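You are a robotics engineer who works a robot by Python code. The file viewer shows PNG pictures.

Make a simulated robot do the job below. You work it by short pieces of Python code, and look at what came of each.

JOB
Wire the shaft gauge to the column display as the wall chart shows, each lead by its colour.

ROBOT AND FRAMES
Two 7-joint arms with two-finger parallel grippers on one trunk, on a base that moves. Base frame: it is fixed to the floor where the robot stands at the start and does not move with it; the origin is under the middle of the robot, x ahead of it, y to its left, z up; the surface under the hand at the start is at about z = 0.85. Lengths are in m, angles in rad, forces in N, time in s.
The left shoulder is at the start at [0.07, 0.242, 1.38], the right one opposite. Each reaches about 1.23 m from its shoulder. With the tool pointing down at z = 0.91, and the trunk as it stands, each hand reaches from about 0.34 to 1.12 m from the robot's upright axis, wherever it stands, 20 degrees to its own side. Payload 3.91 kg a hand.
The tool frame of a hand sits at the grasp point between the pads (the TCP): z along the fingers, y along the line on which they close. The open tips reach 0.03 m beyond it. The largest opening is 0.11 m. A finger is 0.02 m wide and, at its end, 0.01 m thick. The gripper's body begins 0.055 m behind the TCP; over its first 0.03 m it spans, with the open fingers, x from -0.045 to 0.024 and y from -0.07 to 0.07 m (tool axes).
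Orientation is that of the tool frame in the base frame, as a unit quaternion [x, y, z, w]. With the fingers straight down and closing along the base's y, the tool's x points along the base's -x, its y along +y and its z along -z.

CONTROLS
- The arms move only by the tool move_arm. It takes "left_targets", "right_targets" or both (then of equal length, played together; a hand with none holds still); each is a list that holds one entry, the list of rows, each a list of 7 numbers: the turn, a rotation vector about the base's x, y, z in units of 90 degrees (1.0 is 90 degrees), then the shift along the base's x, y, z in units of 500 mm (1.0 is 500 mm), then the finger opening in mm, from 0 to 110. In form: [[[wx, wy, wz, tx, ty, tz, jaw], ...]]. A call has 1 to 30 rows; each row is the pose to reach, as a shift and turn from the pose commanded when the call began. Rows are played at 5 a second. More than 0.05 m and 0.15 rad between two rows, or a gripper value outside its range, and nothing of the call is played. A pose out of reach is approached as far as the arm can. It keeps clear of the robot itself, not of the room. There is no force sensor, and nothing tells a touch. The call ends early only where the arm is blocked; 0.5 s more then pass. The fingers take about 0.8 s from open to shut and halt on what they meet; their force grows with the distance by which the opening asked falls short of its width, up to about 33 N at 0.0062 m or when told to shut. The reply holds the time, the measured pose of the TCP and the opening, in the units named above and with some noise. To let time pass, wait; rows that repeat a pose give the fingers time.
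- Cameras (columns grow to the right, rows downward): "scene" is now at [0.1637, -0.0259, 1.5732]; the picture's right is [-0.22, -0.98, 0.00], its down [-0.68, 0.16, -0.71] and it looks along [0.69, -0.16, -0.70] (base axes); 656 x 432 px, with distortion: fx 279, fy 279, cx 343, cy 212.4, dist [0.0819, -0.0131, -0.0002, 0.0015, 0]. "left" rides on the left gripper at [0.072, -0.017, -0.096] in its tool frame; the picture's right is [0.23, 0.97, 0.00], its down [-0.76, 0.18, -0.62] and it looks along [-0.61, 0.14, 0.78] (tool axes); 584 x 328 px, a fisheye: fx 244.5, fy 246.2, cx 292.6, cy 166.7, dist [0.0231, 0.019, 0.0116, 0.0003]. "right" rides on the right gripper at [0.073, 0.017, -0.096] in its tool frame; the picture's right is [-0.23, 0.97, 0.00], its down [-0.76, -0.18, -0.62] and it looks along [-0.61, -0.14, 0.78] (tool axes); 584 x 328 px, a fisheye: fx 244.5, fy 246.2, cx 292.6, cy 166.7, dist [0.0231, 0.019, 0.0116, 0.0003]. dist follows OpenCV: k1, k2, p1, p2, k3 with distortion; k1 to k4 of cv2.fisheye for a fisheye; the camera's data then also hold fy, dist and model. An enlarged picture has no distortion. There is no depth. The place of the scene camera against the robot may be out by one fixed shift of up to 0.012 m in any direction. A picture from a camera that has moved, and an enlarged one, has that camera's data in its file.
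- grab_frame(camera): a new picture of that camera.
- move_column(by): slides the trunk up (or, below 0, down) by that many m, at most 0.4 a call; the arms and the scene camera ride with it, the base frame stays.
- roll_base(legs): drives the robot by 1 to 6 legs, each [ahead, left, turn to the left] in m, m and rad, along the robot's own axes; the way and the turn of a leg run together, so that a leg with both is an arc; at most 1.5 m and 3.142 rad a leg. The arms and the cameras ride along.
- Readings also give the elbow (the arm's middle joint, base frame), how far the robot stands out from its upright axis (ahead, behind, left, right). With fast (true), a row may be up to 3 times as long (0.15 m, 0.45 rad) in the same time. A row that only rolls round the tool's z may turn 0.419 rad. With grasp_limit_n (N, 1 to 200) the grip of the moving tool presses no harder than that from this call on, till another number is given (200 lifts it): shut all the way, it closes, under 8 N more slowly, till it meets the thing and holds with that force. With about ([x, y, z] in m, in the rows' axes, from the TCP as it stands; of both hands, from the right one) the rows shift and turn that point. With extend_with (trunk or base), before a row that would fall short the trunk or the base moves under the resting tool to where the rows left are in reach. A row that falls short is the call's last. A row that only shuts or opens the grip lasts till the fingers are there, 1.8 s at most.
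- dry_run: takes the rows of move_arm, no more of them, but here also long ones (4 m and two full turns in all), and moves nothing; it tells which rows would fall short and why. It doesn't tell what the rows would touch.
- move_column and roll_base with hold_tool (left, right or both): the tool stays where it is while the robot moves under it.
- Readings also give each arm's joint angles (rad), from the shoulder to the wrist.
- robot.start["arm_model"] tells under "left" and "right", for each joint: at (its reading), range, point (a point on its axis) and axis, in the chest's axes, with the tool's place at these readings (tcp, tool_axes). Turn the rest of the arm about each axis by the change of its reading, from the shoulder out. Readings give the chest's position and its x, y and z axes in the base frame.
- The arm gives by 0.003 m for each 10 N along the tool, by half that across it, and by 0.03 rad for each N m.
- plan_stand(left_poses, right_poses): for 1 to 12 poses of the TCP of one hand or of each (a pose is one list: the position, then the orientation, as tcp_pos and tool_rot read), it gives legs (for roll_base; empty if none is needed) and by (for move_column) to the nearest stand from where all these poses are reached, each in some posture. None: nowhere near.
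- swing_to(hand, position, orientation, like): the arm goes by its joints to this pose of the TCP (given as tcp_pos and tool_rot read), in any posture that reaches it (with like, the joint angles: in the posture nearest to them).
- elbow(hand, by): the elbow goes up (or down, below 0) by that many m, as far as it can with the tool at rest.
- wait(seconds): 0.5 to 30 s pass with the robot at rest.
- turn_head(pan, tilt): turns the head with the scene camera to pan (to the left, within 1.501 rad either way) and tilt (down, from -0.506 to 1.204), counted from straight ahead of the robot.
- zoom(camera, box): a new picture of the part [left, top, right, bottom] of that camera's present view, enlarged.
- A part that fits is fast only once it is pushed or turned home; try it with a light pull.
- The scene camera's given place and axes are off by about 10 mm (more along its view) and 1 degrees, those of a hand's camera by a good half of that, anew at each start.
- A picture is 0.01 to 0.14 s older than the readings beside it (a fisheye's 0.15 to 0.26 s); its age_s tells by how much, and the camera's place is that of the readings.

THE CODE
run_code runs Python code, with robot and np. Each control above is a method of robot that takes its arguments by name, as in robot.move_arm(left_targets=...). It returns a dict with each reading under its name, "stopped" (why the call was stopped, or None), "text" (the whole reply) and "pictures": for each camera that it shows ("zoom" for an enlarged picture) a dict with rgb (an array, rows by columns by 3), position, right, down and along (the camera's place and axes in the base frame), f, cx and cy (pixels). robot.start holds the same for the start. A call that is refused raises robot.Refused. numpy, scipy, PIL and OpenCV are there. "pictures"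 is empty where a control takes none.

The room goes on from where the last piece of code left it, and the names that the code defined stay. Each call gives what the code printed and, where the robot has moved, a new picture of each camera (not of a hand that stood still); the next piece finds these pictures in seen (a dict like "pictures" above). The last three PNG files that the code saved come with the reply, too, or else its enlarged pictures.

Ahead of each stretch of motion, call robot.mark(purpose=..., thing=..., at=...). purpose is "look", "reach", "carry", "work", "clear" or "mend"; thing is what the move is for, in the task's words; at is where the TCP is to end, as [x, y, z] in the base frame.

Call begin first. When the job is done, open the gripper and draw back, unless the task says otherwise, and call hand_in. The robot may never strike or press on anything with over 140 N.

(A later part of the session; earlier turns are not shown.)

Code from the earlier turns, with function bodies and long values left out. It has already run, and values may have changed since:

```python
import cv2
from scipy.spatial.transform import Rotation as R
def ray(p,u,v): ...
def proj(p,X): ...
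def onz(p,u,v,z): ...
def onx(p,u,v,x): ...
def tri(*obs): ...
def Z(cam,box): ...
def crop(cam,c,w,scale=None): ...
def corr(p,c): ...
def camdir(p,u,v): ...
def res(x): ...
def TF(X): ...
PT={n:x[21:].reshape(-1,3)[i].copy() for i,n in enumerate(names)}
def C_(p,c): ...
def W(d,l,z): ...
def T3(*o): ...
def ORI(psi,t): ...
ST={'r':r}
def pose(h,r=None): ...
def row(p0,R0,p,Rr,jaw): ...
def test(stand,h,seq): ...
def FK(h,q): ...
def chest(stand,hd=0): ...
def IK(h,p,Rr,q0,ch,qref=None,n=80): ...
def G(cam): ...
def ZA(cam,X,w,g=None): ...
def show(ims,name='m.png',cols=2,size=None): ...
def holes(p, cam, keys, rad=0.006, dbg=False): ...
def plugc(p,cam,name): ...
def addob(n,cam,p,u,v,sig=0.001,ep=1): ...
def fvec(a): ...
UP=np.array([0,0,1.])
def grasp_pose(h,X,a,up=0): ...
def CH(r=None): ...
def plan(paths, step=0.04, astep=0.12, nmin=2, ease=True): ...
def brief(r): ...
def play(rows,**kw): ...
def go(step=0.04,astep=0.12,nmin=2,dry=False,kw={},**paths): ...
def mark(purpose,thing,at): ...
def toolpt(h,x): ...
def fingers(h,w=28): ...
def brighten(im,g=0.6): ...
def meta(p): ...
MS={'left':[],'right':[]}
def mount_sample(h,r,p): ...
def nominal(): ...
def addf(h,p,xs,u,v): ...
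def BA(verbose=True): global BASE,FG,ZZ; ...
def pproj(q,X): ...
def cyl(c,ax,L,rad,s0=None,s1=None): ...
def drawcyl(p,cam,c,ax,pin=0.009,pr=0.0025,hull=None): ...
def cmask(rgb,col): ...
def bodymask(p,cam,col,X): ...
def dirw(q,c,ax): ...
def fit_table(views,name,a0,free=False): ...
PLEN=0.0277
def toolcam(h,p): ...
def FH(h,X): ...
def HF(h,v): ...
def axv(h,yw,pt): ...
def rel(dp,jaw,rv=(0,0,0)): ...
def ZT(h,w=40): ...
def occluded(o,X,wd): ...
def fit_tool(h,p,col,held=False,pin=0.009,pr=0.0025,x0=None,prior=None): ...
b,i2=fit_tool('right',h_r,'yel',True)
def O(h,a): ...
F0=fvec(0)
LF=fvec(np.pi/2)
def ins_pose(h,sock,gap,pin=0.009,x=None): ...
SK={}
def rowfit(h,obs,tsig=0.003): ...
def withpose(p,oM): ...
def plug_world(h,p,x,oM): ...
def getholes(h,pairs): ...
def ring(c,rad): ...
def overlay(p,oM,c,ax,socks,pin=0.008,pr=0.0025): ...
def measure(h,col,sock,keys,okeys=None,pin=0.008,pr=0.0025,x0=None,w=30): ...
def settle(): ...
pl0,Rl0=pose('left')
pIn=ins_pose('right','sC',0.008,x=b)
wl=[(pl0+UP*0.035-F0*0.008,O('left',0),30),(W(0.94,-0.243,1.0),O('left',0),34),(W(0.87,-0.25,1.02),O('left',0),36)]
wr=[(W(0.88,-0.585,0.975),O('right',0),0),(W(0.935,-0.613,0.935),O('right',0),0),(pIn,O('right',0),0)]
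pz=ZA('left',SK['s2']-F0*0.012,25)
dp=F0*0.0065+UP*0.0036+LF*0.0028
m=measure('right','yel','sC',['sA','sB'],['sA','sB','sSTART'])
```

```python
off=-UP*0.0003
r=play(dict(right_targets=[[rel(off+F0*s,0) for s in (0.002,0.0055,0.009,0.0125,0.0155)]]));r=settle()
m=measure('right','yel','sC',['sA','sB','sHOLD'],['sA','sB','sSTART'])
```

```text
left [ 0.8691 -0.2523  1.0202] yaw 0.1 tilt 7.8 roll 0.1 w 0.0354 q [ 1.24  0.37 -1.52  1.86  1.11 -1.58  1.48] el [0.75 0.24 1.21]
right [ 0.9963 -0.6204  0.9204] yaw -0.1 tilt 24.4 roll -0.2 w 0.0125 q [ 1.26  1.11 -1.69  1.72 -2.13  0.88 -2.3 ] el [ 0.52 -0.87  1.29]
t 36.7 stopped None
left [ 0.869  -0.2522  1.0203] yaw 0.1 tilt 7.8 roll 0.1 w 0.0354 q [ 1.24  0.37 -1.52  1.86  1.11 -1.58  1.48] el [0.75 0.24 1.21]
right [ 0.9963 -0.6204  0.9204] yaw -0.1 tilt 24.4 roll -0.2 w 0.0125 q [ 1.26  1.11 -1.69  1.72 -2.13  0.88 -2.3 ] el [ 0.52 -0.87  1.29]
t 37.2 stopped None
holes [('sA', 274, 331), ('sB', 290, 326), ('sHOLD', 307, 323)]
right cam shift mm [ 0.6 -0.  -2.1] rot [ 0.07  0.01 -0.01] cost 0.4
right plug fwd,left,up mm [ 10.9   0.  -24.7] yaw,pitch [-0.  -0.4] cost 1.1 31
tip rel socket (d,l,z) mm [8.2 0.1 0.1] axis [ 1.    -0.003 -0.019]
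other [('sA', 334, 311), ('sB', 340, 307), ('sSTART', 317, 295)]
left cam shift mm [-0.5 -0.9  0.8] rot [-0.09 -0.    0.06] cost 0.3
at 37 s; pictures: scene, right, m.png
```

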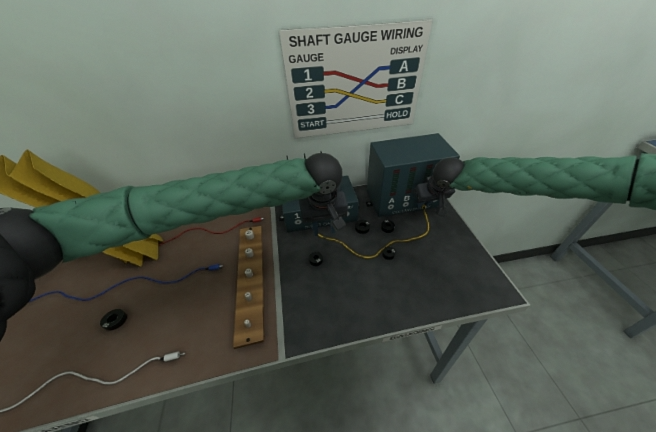

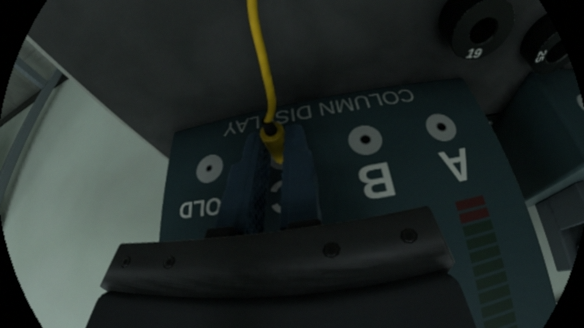

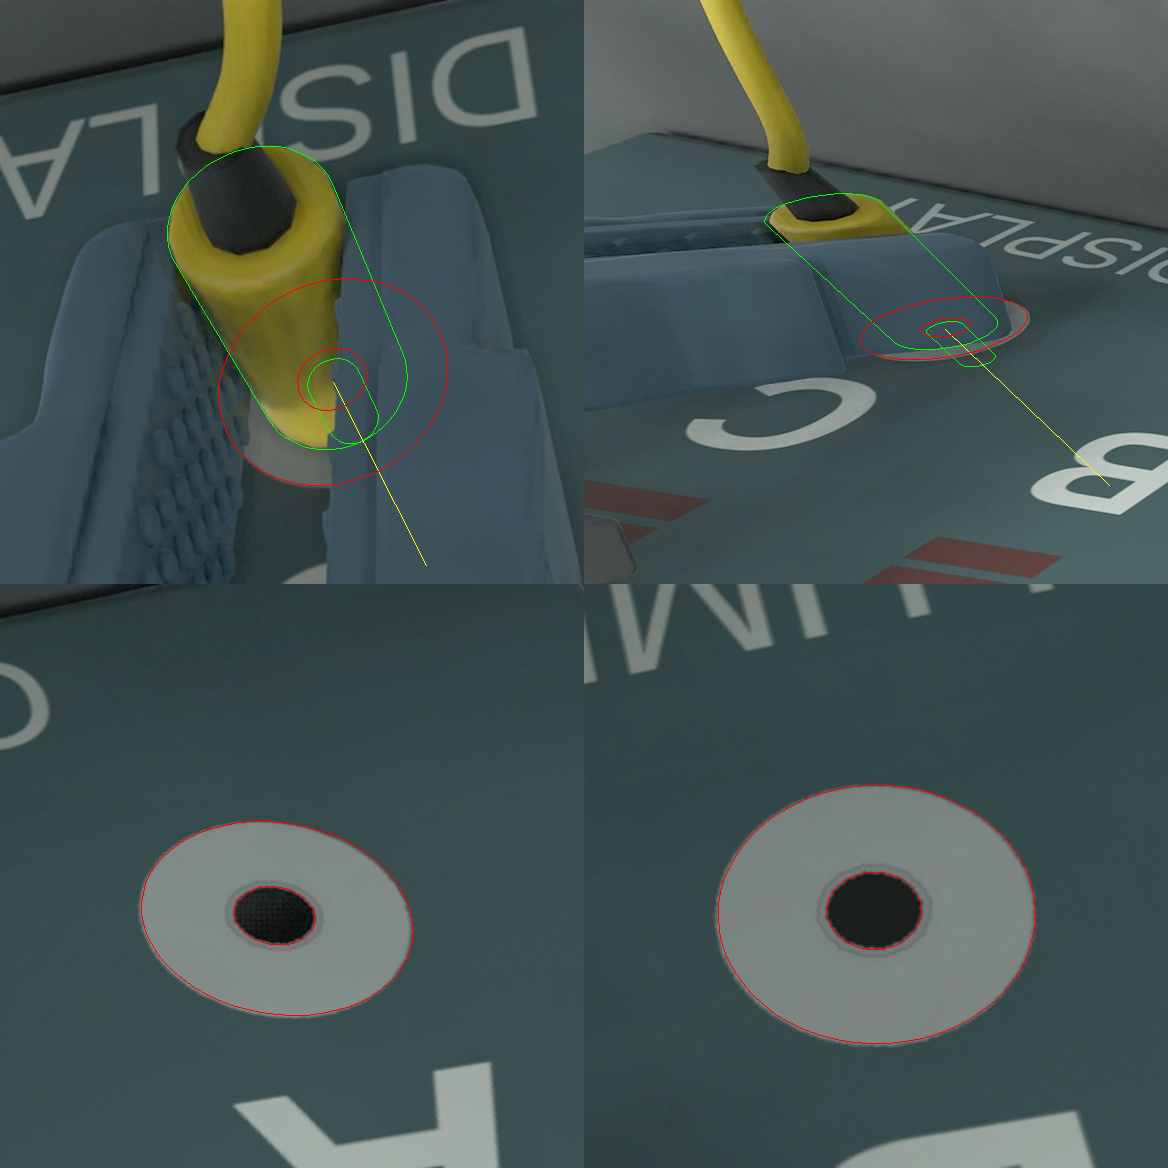

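```python
for p,n,u,v in m['ob']: addob(n,'right',p,u,v,0.002)
for p,n,u,v in m['ob2']: addob(n,'left',p,u,v,0.002)
mark('clear','yellow lead plug in socket C',W(0.93,-0.61,1.0))
r=play(dict(right_targets=[[rel(-F0*0.0035,0),rel(-F0*0.0035,28)]]))
pr0,_=pose('right')
pL,RL=grasp_pose('left',PT['whiteL'],np.pi/2,0.04);pR,RR=grasp_pose('right',PT['whiteR'],-np.pi/2,0.035)
wl=[(W(0.86,-0.22,1.025),O('left',3),36),(W(0.83,-0.1,1.04),O('left',15),36),(W(0.73,0.4,1.05),O('left',65),36),(W(0.695,0.63,0.98),O('left',88),36),(pL,RL,36)]
wr=[(pr0+UP*0.03-F0*0.018,O('right',0),30),(W(0.9,-0.58,1.01),O('right',-8),36),(W(0.76,-0.12,1.03),O('right',-62),36),(W(0.70,0.12,0.975),O('right',-87),36),(pR,RR,36)]
go(left=wl,right=wr,step=0.045,dry=True)
```

```text
left [ 0.869  -0.2521  1.0205] yaw 0.2 tilt 8.0 roll 0.0 w 0.0354 q [ 1.24  0.37 -1.52  1.86  1.11 -1.58  1.48] el [0.75 0.25 1.22]
right [ 0.9966 -0.6203  0.9208] yaw 0.2 tilt 25.2 roll 0.0 w 0.0281 q [ 1.25  1.12 -1.69  1.72 -2.14  0.86 -2.3 ] el [ 0.52 -0.87  1.29]
t 38.2 stopped None
25 rows every row is in reach
at 38 s; pictures: scene, right
```

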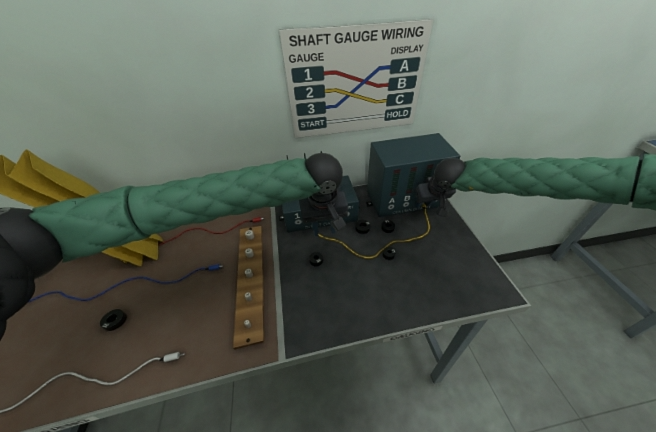

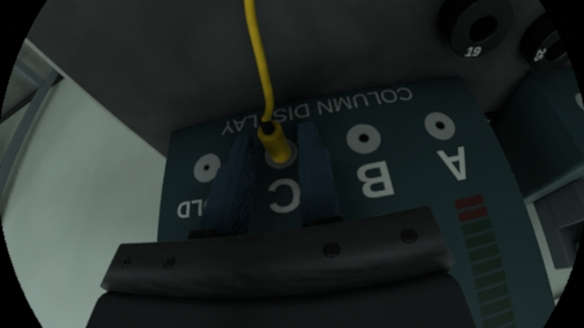

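```python
mark('reach','white lead',pL)
r=go(left=wl,right=wr,step=0.042);r=settle()
for h in MS: mount_sample(h,ST['r'],G(h))
d_r=ZA('right',PT['whiteR'],40);d_l=ZA('left',PT['whiteL'],45)
show([brighten(d_l['rgb'],0.8),brighten(d_r['rgb'],0.8),(cmask(d_l['rgb'],'white')[...,None]*np.ones(3)*255).astype(np.uint8),(cmask(d_r['rgb'],'white')[...,None]*np.ones(3)*255).astype(np.uint8)])
show([brighten(ZA('scene',(SK['s3']+SK['sB'])/2-F0*0.05,100)['rgb'],0.8)],'m2.png',1)
```

```text
left [0.6935 0.6597 0.9209] yaw 89.5 tilt 8.3 roll 0.2 w 0.0354 q [ 0.95  1.64 -1.5   1.72  1.35 -1.04  1.74] el [0.26 0.63 1.38]
right [0.694  0.1562 0.9163] yaw -90.2 tilt 24.9 roll -0.3 w 0.0363 q [ 1.34 -0.23 -1.91  1.5  -1.69  1.69  0.23] el [ 0.76 -0.24  1.25]
t 44.5 stopped None
left [0.6934 0.6601 0.9208] yaw 89.5 tilt 8.2 roll 0.2 w 0.0354 q [ 0.95  1.64 -1.5   1.72  1.35 -1.04  1.74] el [0.26 0.63 1.38]
right [0.6937 0.1566 0.9163] yaw -90.1 tilt 24.9 roll -0.3 w 0.0363 q [ 1.34 -0.23 -1.91  1.5  -1.69  1.69  0.23] el [ 0.77 -0.24  1.25]
t 45.0 stopped None
at 45 s; pictures: scene, right, left, m.png, m2.png
```

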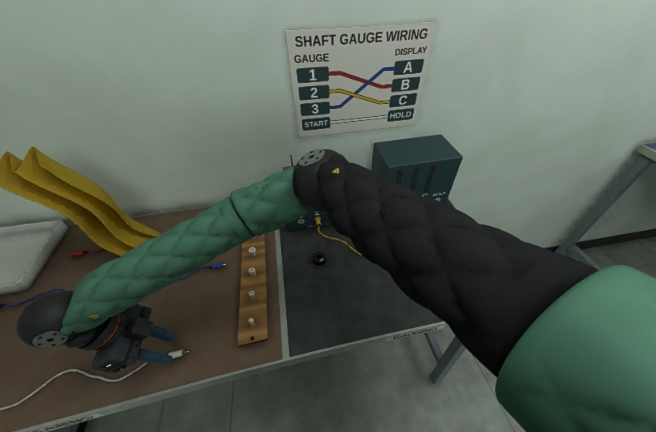

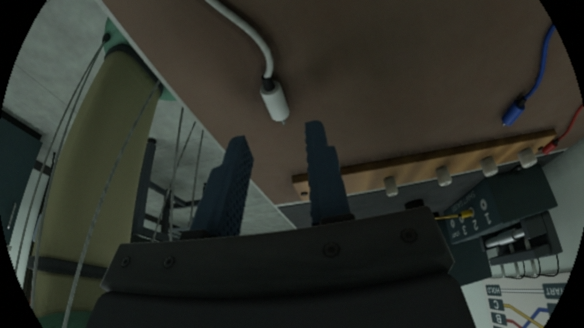

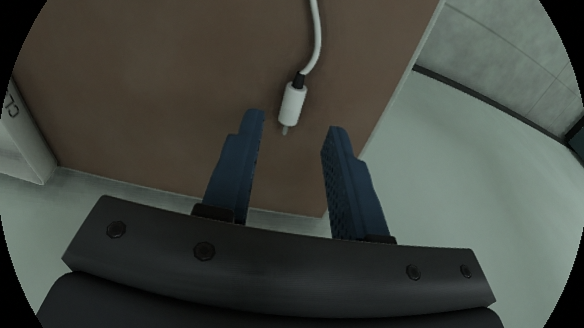

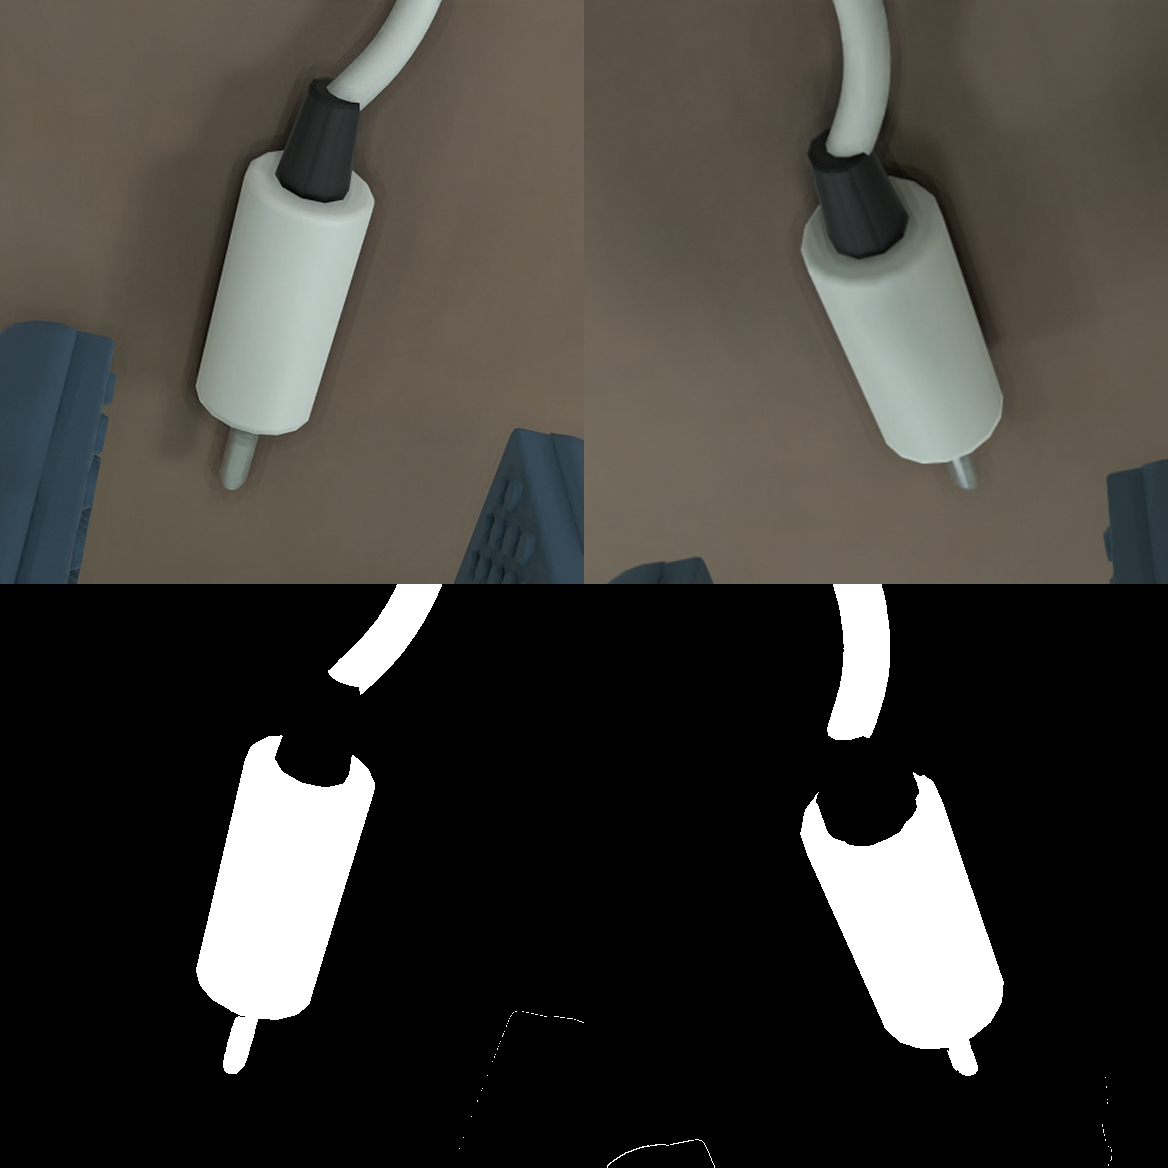

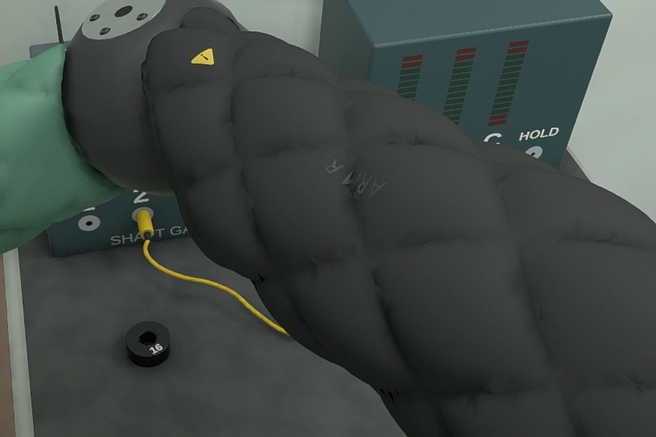

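```python
print(ST['r']['robot x, y, heading'],ST['r']['chest position'],ST['r']['chest axes'])
WV=70
def cmask(rgb,col):
    im=cv2.GaussianBlur(rgb,(0,0),0.8);hsv=cv2.cvtColor(im,cv2.COLOR_RGB2HSV).astype(int);H,S,V=hsv[...,0],hsv[...,1],hsv[...,2]
    if col=='yel': return (H>20)&(H<38)&(S>95)&(V>45)
    if col=='red': return ((H<6)|(H>168))&(S>110)&(V>30)
    if col=='blue': return (H>107)&(H<128)&(S>125)&(V>30)
    if col=='white': return (S<50)&(V>WV)
def bodymask(p,cam,col,X):
    q=C_(p,cam);u,v=proj(q,X);m=cmask(p['rgb'],col).astype(np.uint8);sc=p['f']/np.linalg.norm(X-q['position'])
    k=max(3,int(sc*0.0012));E=lambda k:cv2.getStructuringElement(cv2.MORPH_ELLIPSE,(k|1,k|1))
    m=cv2.morphologyEx(m,cv2.MORPH_CLOSE,np.ones((3,3),np.uint8));mo=cv2.morphologyEx(m,cv2.MORPH_OPEN,E(k))
    n,lab,st,ce=cv2.connectedComponentsWithStats(mo);dd=np.hypot(ce[1:,0]-u,ce[1:,1]-v)+1e4*(st[1:,4]<(sc*0.007)**2);i=1+np.argmin(dd)
    b=(lab==i).astype(np.uint8)
    if col=='white' and cam!='scene':
        big=cv2.morphologyEx(b,cv2.MORPH_OPEN,E(int(sc*0.0055)));b[int(ce[i,1]):]=big[int(ce[i,1]):]
    return cv2.convexHull(np.argwhere(b>0)[:,::-1].astype(np.int32))[:,0].astype(float)
xr,i2=fit_table([('right',d_r)],'whiteR',-np.pi/2,True);xl,i1=fit_table([('left',d_l)],'whiteL',np.pi/2,True)
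xr,i2=fit_table([('right',d_r)],'whiteR',-np.pi/2);xl,i1=fit_table([('left',d_l)],'whiteL',np.pi/2)
show([drawcyl(d_l,'left',xl[:3],fvec(xl[3]),0.014,0.00175),drawcyl(d_r,'right',xr[:3],fvec(xr[3]),0.014,0.00175)]+i1+i2)
```

```text
[0.1376, -0.2078, -0.267] [0.1544, -0.1962, 1.3783] [[0.9645, -0.2641, -0.0071], [0.264, 0.9645, -0.0076], [0.0088, 0.0054, 0.9999]]
whiteR [0.6926 0.1418 0.8566] heading -90.0 L 0.0274 r 0.0071 cost 3.9
whiteL [0.6954 0.6661 0.8566] heading 89.7 L 0.0277 r 0.0069 cost 1.1
whiteR [0.6926 0.1418 0.8566] heading -90.0 L 0.0277 r 0.0070 cost 4.1
whiteL [0.6954 0.6661 0.8566] heading 89.7 L 0.0277 r 0.0070 cost 3.9
at 45 s; pictures: m.png
```

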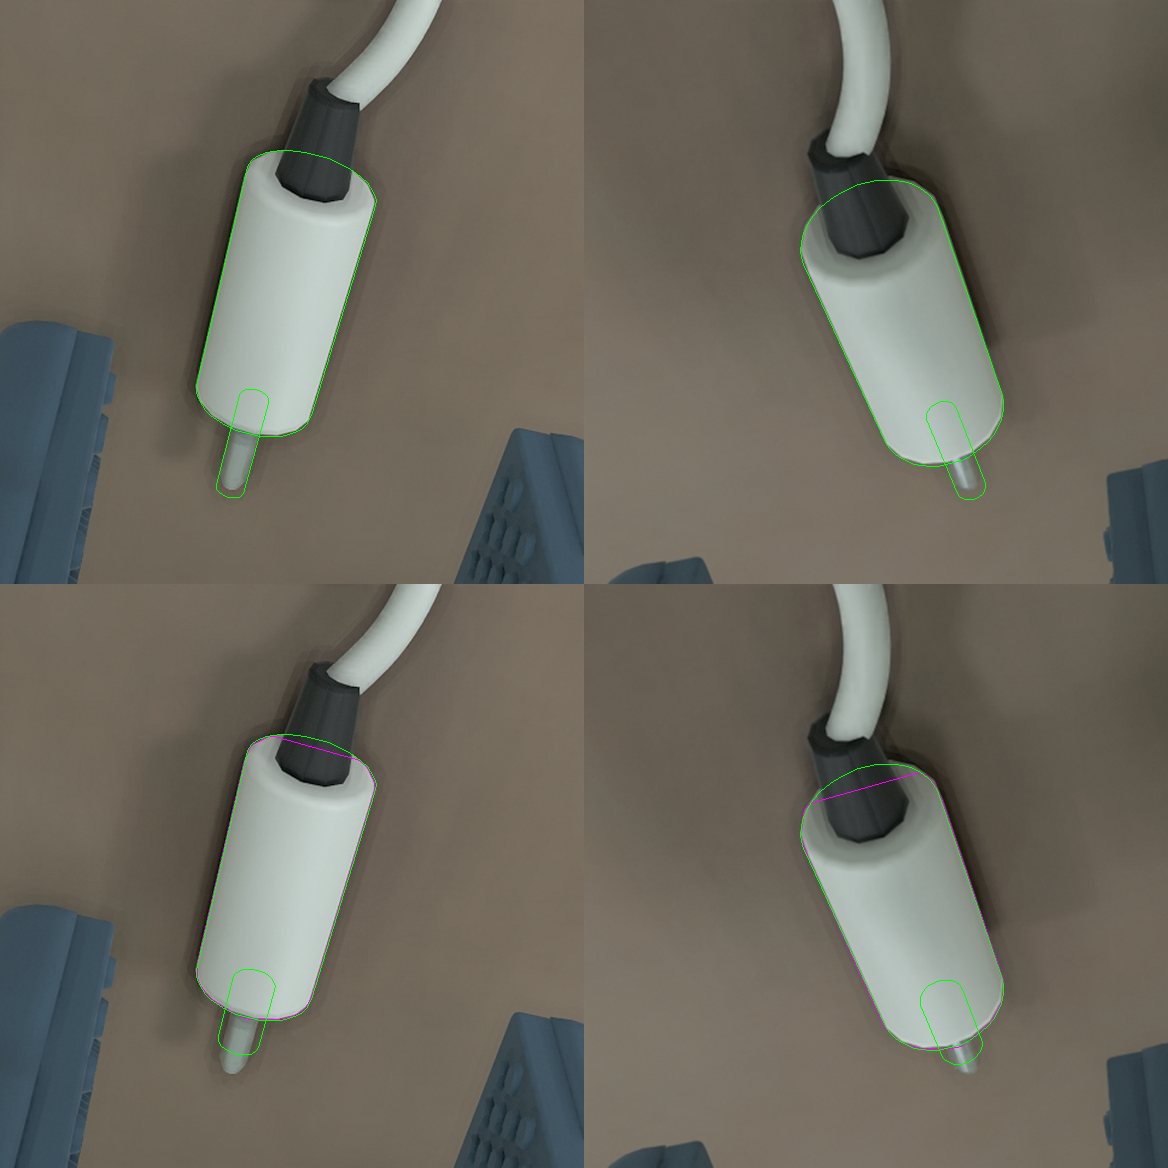

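```python
HOFF=0.025
pL,RL=grasp_pose('left',xl[:3],xl[3]);pR,RR=grasp_pose('right',xr[:3],xr[3])
mark('reach','white lead',pL)
r=go(left=[(pL,RL,26)],right=[(pR,RR,26)],step=0.015);r=settle();print(TF(pL),TF(pR))
a,i1=fit_tool('left',ZT('left'),'white',False,0.0135,0.00175);b,i2=fit_tool('right',ZT('right'),'white',False,0.0135,0.00175);show([i1,i2])
```

```text
left [0.6961 0.6624 0.8824] yaw 89.8 tilt 7.7 roll -0.2 w 0.0268 q [ 0.91  1.6  -1.52  1.67  1.35 -0.97  1.75] el [0.28 0.62 1.37]
right [0.6906 0.1539 0.8824] yaw -90.1 tilt 25.2 roll -0.0 w 0.0261 q [ 1.31 -0.24 -1.95  1.47 -1.72  1.66  0.22] el [ 0.76 -0.23  1.23]
t 46.8 stopped None
left [0.6961 0.6622 0.8823] yaw 89.8 tilt 7.7 roll -0.3 w 0.0268 q [ 0.91  1.6  -1.52  1.67  1.35 -0.97  1.75] el [0.28 0.62 1.37]
right [0.6906 0.1539 0.8825] yaw -90.1 tilt 25.2 roll -0.0 w 0.0261 q [ 1.31 -0.24 -1.95  1.47 -1.72  1.66  0.22] el [ 0.76 -0.23  1.23]
t 47.3 stopped None
[0.6954 0.6596 0.8816] [0.6926 0.1538 0.8816]
left plug fwd,left,up mm [  6.4   1.3 -26.6] yaw,pitch [-0. -0.] cost 2.0 48
right plug fwd,left,up mm [ 13.8   1.4 -28. ] yaw,pitch [ 1. -0.] cost 38.4 48
at 47 s; pictures: scene, right, left, m.png
```

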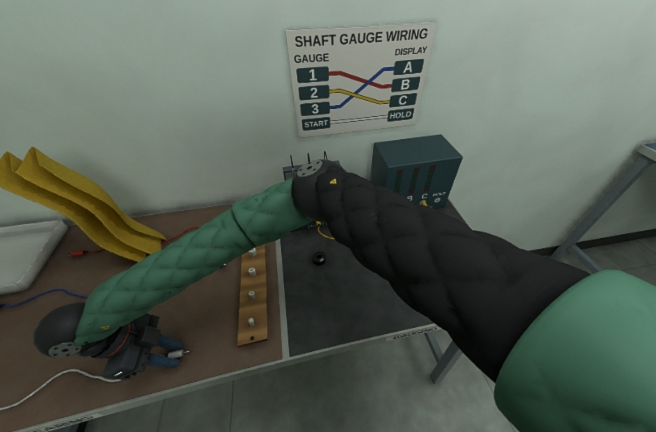

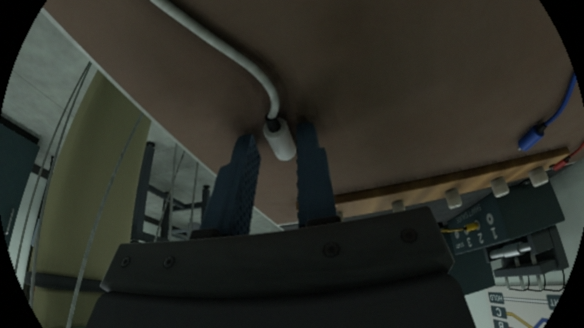

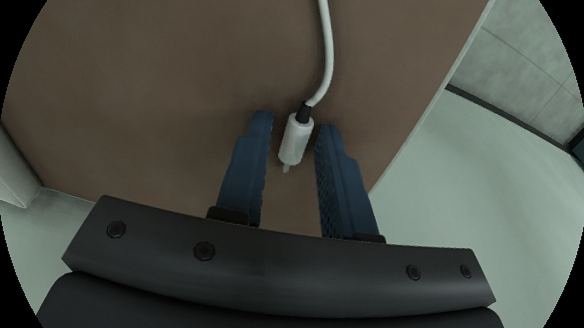

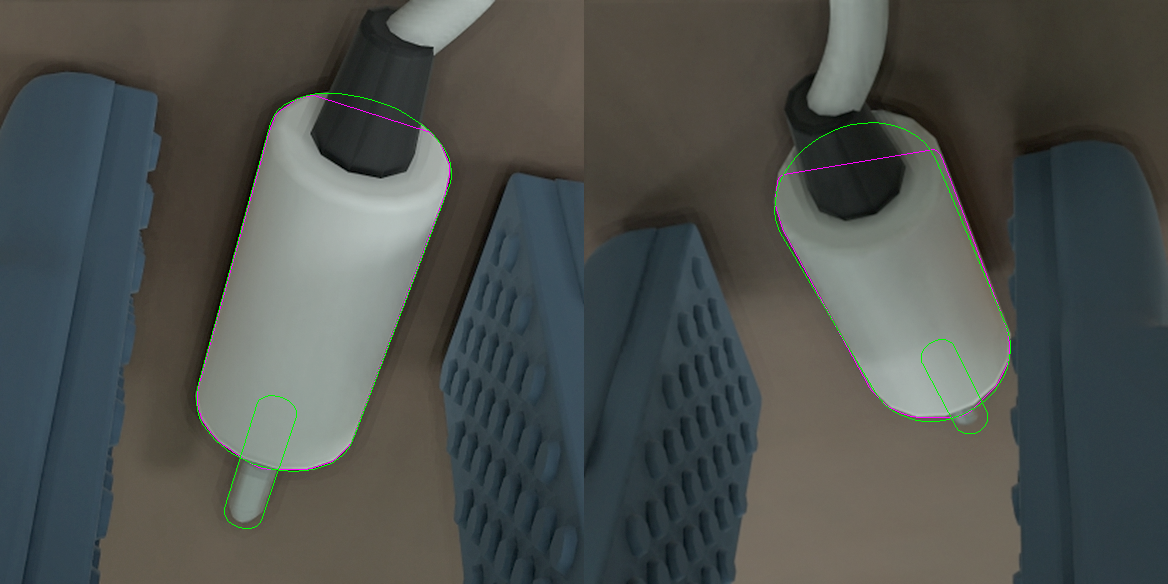

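```python
_cm=cmask
def cmask(rgb,col):
    if col!='white': return _cm(rgb,col)
    im=cv2.GaussianBlur(rgb,(0,0),0.9);hsv=cv2.cvtColor(im,cv2.COLOR_RGB2HSV).astype(int);S,V=hsv[...,1],hsv[...,2];im=im.astype(int)
    return ((S<50)&(V>WV))|((S<45)&(V>WV2)&(im[...,1]>=im[...,0]-1)&(im[...,1]>=im[...,2]+2))
WV2=42
b,i2=fit_tool('right',ZT('right'),'white',False,0.0135,0.00175)
r=play(dict(left_targets=[[rel([0,0,-0.001]-fvec(np.pi/2)*0.0008,20),rel([0,0,-0.001]-fvec(np.pi/2)*0.0008,0)]],right_targets=[[rel([0,0,-0.001],20),rel([0,0,-0.001],0)]]));r=settle()
w_l=ZT('left',45);w_r=ZT('right')
a,i3=fit_tool('left',w_l,'white',True,0.0135,0.00175);b,i4=fit_tool('right',w_r,'white',True,0.0135,0.00175);show([i3,i4,i2])
```

```text
right plug fwd,left,up mm [  9.2   2.4 -25.5] yaw,pitch [-0.1 -0. ] cost 4.0 48
left [0.6974 0.6591 0.8814] yaw 89.8 tilt 7.6 roll -0.2 w 0.0125 q [ 0.91  1.6  -1.52  1.67  1.35 -0.97  1.75] el [0.28 0.62 1.37]
right [0.6904 0.154  0.882 ] yaw -90.1 tilt 24.8 roll 0.0 w 0.0123 q [ 1.31 -0.24 -1.95  1.48 -1.72  1.66  0.22] el [ 0.76 -0.24  1.23]
t 48.1 stopped None
left [0.6975 0.6592 0.8814] yaw 89.8 tilt 7.7 roll -0.3 w 0.0125 q [ 0.91  1.6  -1.52  1.67  1.35 -0.97  1.75] el [0.28 0.62 1.37]
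right [0.6904 0.154  0.882 ] yaw -90.1 tilt 24.8 roll 0.0 w 0.0123 q [ 1.31 -0.24 -1.95  1.48 -1.72  1.66  0.22] el [ 0.76 -0.24  1.23]
t 48.6 stopped None
left plug fwd,left,up mm [  6.8   0.  -25.1] yaw,pitch [0.1 0. ] cost 1.0 36
right plug fwd,left,up mm [  9.2  -0.  -24.6] yaw,pitch [-0.3 -0.6] cost 1.9 33
at 49 s; pictures: scene, right, left, m.png
```

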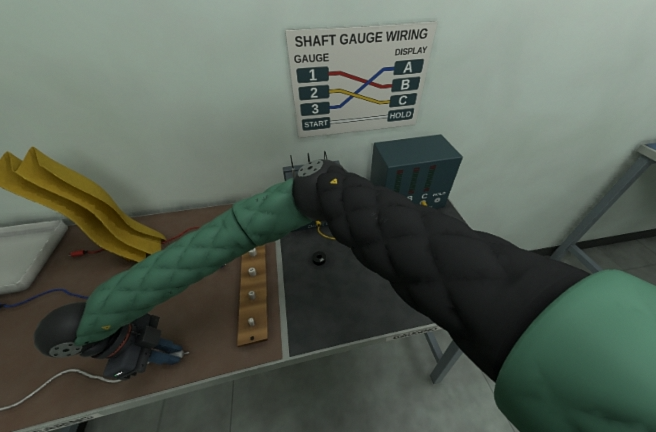

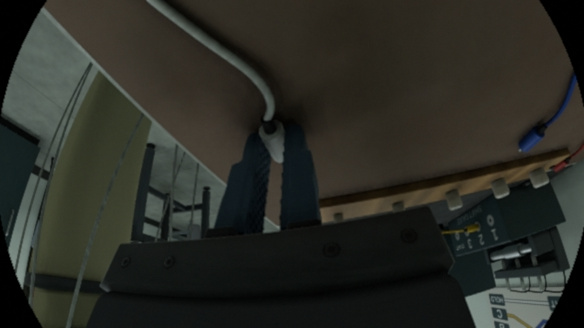

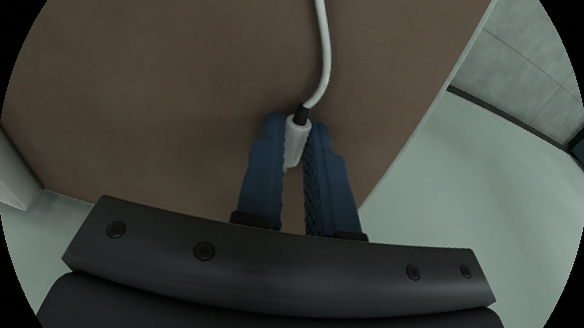

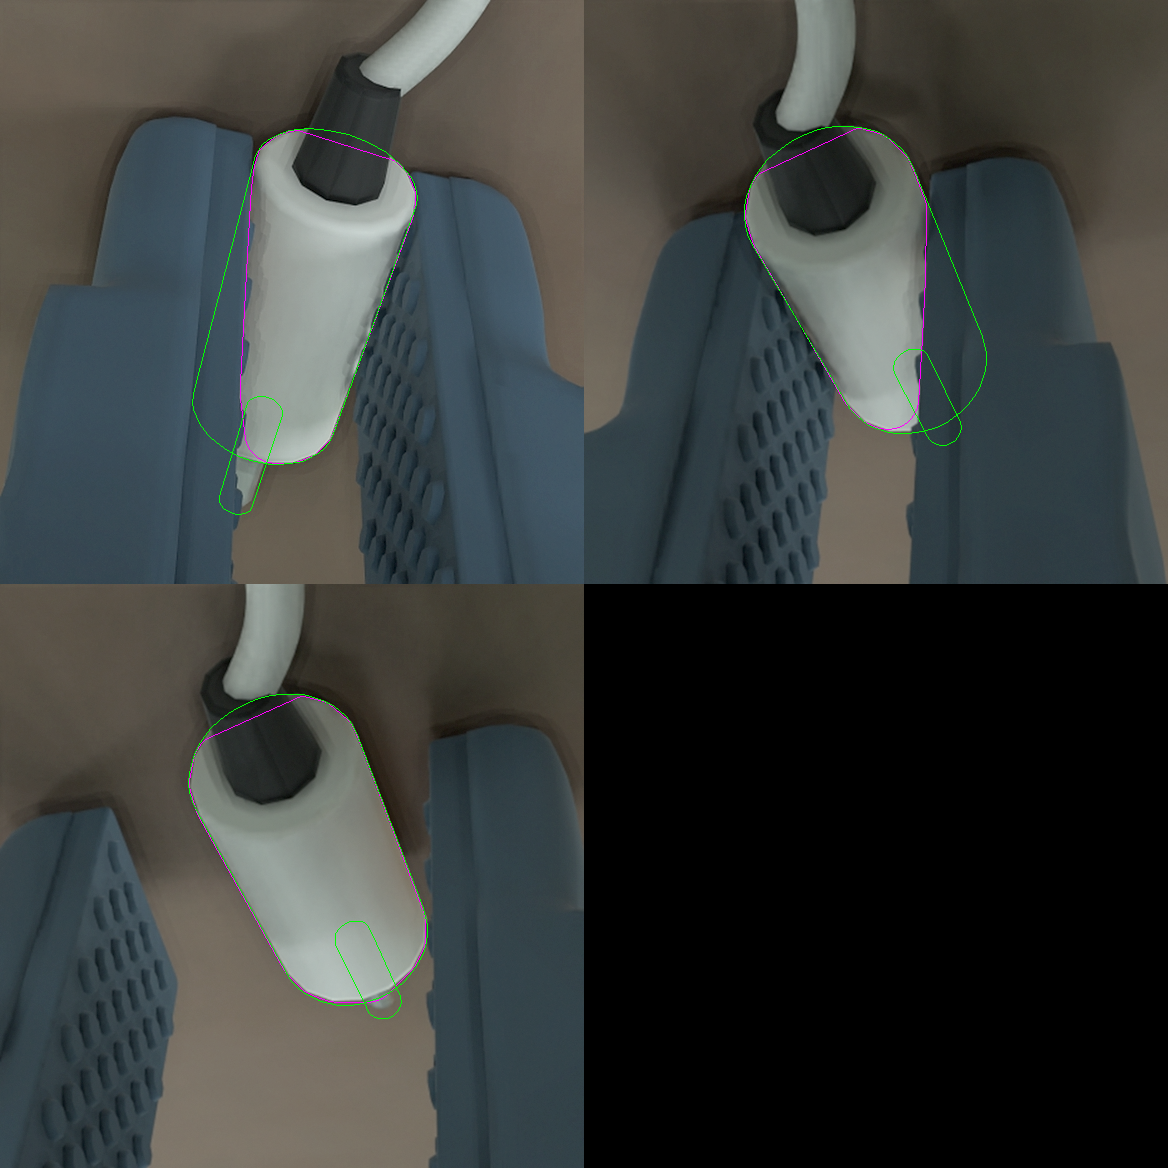

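```python
WP,WR=0.013,0.00175
pIL=ins_pose('left','sSTART',0.009,WP,a)+UP*0.001;pIR=ins_pose('right','sHOLD',0.009,WP,b)+UP*0.0015
wl=[(W(0.70,0.645,0.95),O('left',88),0),(W(0.74,0.35,1.08),O('left',65),0),(W(0.82,-0.1,1.11),O('left',20),0),(W(0.90,-0.33,1.02),O('left',2),0),(pIL,O('left',0),0)]
wr=[(W(0.69,0.145,0.95),O('right',-88),0),(W(0.74,-0.11,1.08),O('right',-65),0),(W(0.81,-0.5,1.11),O('right',-20),0),(W(0.89,-0.665,1.02),O('right',-2),0),(pIR,O('right',0),0)]
rows=plan(dict(left=wl,right=wr),0.047);print(len(rows['left_targets'][0]))
def split(rows,k):
    A={n:[v[0][:k]] for n,v in rows.items()};B={}
    for n,v in rows.items():
        y=np.array(v[0]);b_=y[k:].copy();b_[:,3:6]-=y[k-1,3:6]
        b_[:,:3]=(R.from_rotvec(y[k:,:3]*np.pi/2)*R.from_rotvec(y[k-1,:3]*np.pi/2).inv()).as_rotvec()/(np.pi/2);B[n]=[b_.tolist()]
    return A,B
if len(rows['left_targets'][0])<=30: print(robot.dry_run(**rows)['text'][:300])
for n,v in rows.items(): print(np.linalg.norm(np.diff(np.array(v[0])[:,3:6],axis=0),axis=1).max()*0.5)
```

```text
29
every row is in reach
0.04638260505263286
0.04634800773408557
at 49 s; pictures: scene
```

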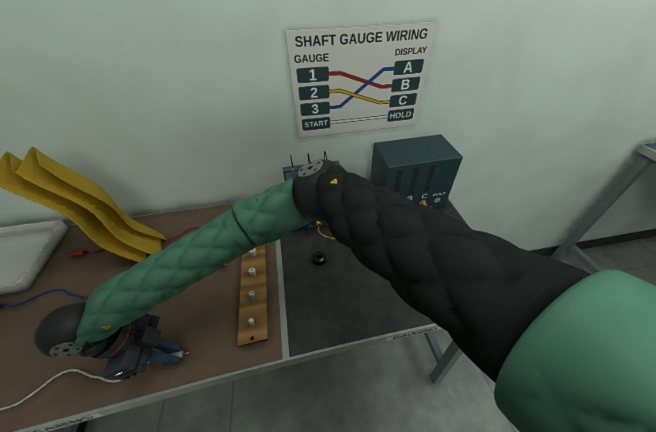

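```python
mark('carry','white lead',pIL)
wl[3]=(W(0.90,-0.34,1.04),O('left',0),0);wr[3]=(W(0.89,-0.67,1.04),O('right',0),0)
r=go(left=wl[:4],right=wr[:4],step=0.042)
```

```text
left [ 0.8977 -0.3357  1.0391] yaw 0.2 tilt 8.0 roll 0.3 w 0.0125 q [ 1.29  0.21 -1.52  1.7   1.15 -1.58  1.47] el [0.78 0.16 1.23]
right [ 0.8921 -0.6679  1.0373] yaw -0.1 tilt 25.4 roll 0.2 w 0.0123 q [ 1.78  1.36 -2.13  2.01 -2.04  0.9  -2.3 ] el [ 0.41 -0.93  1.39]
t 55.6 stopped None
at 56 s; pictures: scene, right, left
```

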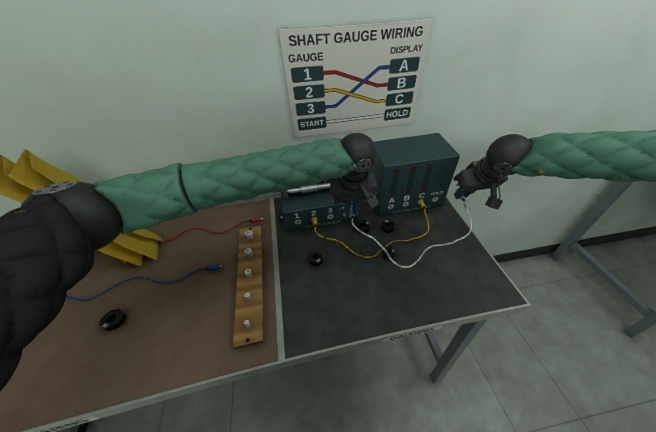

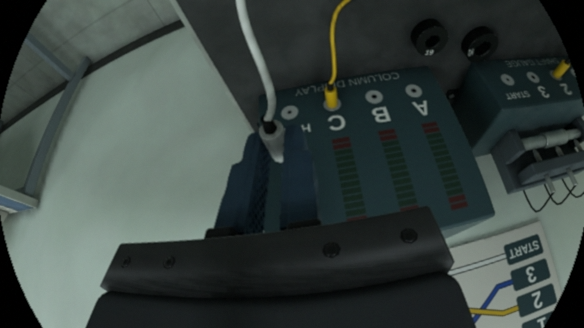

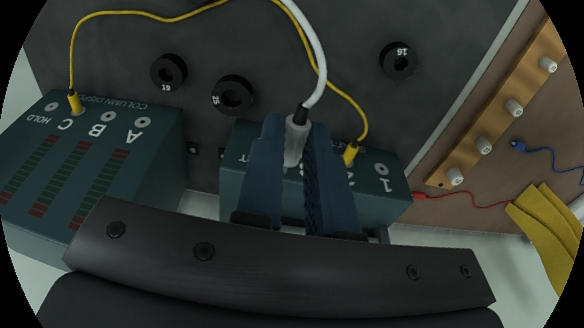

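```python
wl=[(W(0.945,-0.35,0.97),O('left',0),0),(pIL,O('left',0),0)];wr=[(W(0.94,-0.675,0.97),O('right',0),0),(pIR,O('right',0),0)]
r=go(left=wl,right=wr,step=0.028);r=settle();print(TF(pIL),TF(pIR))
def measure2(h,x,sock,keys,pin,pr,w=30,other=None,name='m.png'):
    g=G(h);pics=[(ZA(h,SK[n],w,g),[n]) for n in keys]
    ob=getholes(h,pics);print('holes',[(n,round(u),round(v)) for p,n,u,v in ob])
    oM=rowfit(h,ob);pz=ZA(h,SK[sock]-F0*0.025,52,g)
    c,ax=plug_world(h,pz,x,oM);tip=c+ax*(PLEN/2+pin);e=TF(tip-SK[sock])
    print(h,'tip rel socket (d,l,z) mm',(e*1000).round(1),'axis',TF(ax).round(3))
    ims=[overlay(pz,oM,c,ax,[sock],pin,pr)]+[overlay(p,oM,c,ax,ks,pin,pr) for p,ks in pics][:1]
    return dict(c=c,ax=ax,oM=oM,ob=ob,e=e,ims=ims)
ml=measure2('left',a,'sSTART',['s3','s1','sA'],WP,WR);mr=measure2('right',b,'sHOLD',['sB','sA'],WP,WR)
show(ml['ims']+mr['ims'])
```

```text
left [ 0.979  -0.3522  0.9193] yaw -0.1 tilt 8.3 roll 0.1 w 0.0125 q [ 1.2   0.13 -1.57  1.39  1.06 -1.41  1.3 ] el [0.76 0.12 1.18]
right [ 0.9745 -0.6778  0.9196] yaw -0.0 tilt 25.1 roll 0.0 w 0.0123 q [ 1.59  1.15 -2.15  1.72 -2.05  0.68 -2.28] el [ 0.51 -0.88  1.37]
t 58.0 stopped None
left [ 0.9793 -0.3521  0.919 ] yaw -0.1 tilt 8.3 roll 0.1 w 0.0125 q [ 1.2   0.13 -1.57  1.39  1.06 -1.41  1.3 ] el [0.76 0.12 1.18]
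right [ 0.977  -0.6794  0.9201] yaw -0.2 tilt 25.0 roll -0.1 w 0.0123 q [ 1.6   1.15 -2.15  1.72 -2.05  0.68 -2.28] el [ 0.51 -0.88  1.37]
t 58.5 stopped None
[ 0.9777 -0.3512  0.9192] [ 0.9753 -0.6769  0.9192]
holes [('s3', 302, 293), ('s1', 278, 279), ('sA', 349, 314)]
left cam shift mm [ 0.3 -1.  -0.2] rot [-0.1 -0.  -0.1] cost 1.3
left tip rel socket (d,l,z) mm [-7.  -1.9  0.4] axis [1.    0.001 0.007]
holes [('sB', 279, 327), ('sA', 268, 327)]
right cam shift mm [ 0.2 -0.1 -1.8] rot [ 0.03  0.02 -0.03] cost 0.2
right tip rel socket (d,l,z) mm [-8.5 -4.   0.2] axis [ 1.    -0.008 -0.01 ]
at 59 s; pictures: scene, right, left, m.png
```

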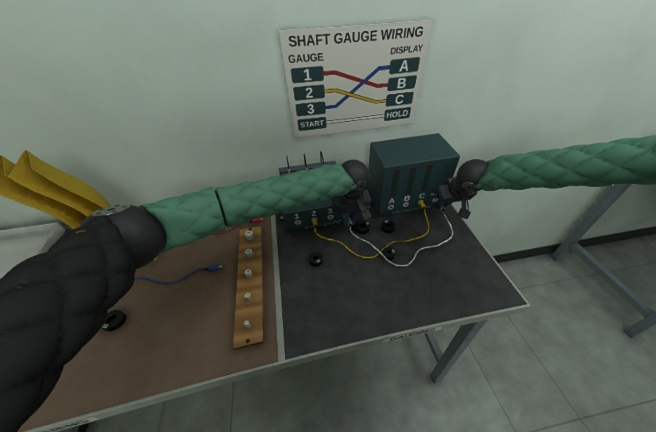

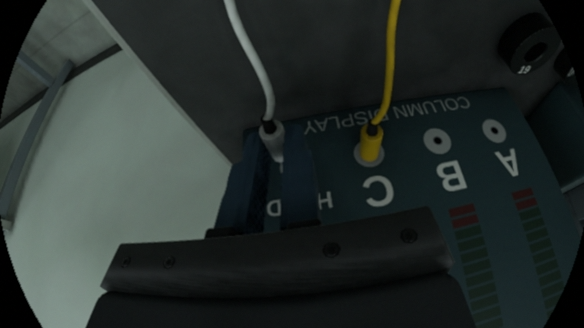

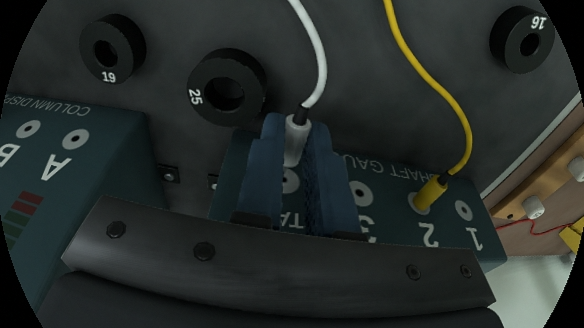

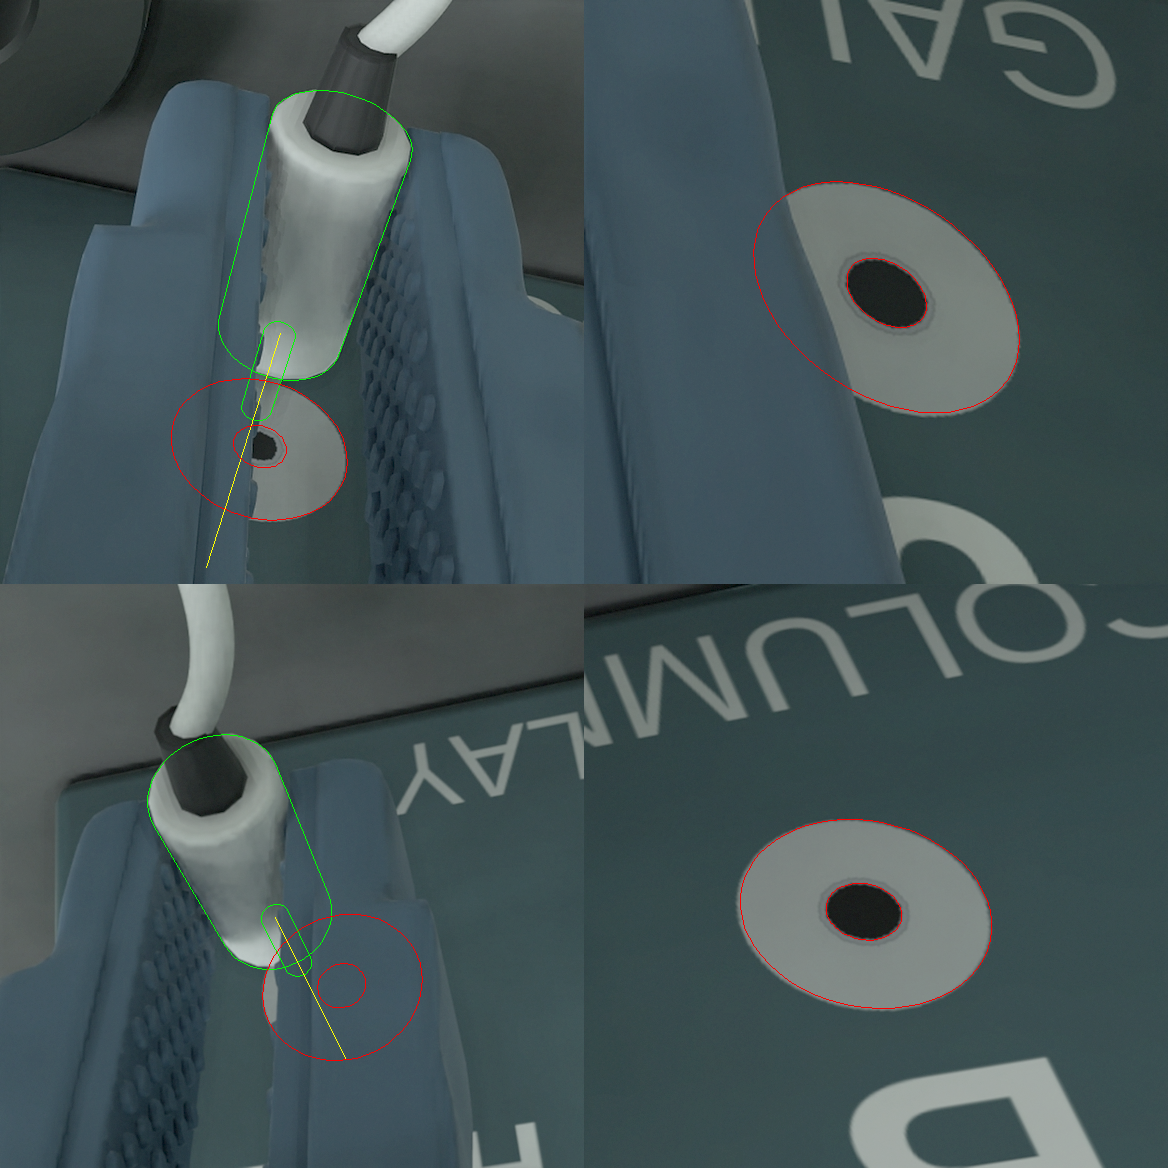

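```python
mark('work','white lead plugs into START and HOLD',pIL+F0*0.021)
dl=F0*0.004+LF*0.0019-UP*0.0006;dr=F0*0.005+LF*0.0036-UP*0.0002
r=play(dict(left_targets=[[rel(dl*s,0) for s in (0.55,1)]],right_targets=[[rel(dr*s,0) for s in (0.55,1)]]));r=settle()
ml=measure2('left',a,'sSTART',['s3','s1','sA'],WP,WR);mr=measure2('right',b,'sHOLD',['sB','sA'],WP,WR)
show(ml['ims']+mr['ims'])
```

```text
left [ 0.9827 -0.3517  0.9194] yaw -0.1 tilt 8.3 roll 0.1 w 0.0125 q [ 1.2   0.13 -1.57  1.38  1.06 -1.41  1.29] el [0.76 0.12 1.19]
right [ 0.9802 -0.6758  0.9185] yaw -0.0 tilt 24.9 roll 0.1 w 0.0123 q [ 1.59  1.14 -2.15  1.71 -2.05  0.68 -2.27] el [ 0.52 -0.88  1.37]
t 59.4 stopped None
left [ 0.983  -0.3514  0.9193] yaw -0.1 tilt 8.3 roll 0.1 w 0.0125 q [ 1.2   0.13 -1.57  1.38  1.06 -1.41  1.29] el [0.76 0.12 1.19]
right [ 0.9803 -0.6757  0.9184] yaw -0.0 tilt 25.0 roll 0.0 w 0.0123 q [ 1.59  1.14 -2.15  1.71 -2.05  0.68 -2.27] el [ 0.52 -0.88  1.37]
t 60.0 stopped None
holes [('s3', 289, 295), ('s1', 275, 284), ('sA', 344, 318)]
left cam shift mm [-0.1 -0.8 -0.2] rot [-0.11  0.    0.02] cost 1.3
left tip rel socket (d,l,z) mm [-4.2 -1.  -0.2] axis [1.    0.001 0.006]
holes [('sB', 263, 336), ('sA', 259, 332)]
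right cam shift mm [-0.2  1.3 -2.7] rot [ 0.08  0.03 -0.05] cost 0.8
right tip rel socket (d,l,z) mm [-3.7  0.  -0.2] axis [ 1.    -0.008 -0.011]
at 60 s; pictures: scene, right, left, m.png
```

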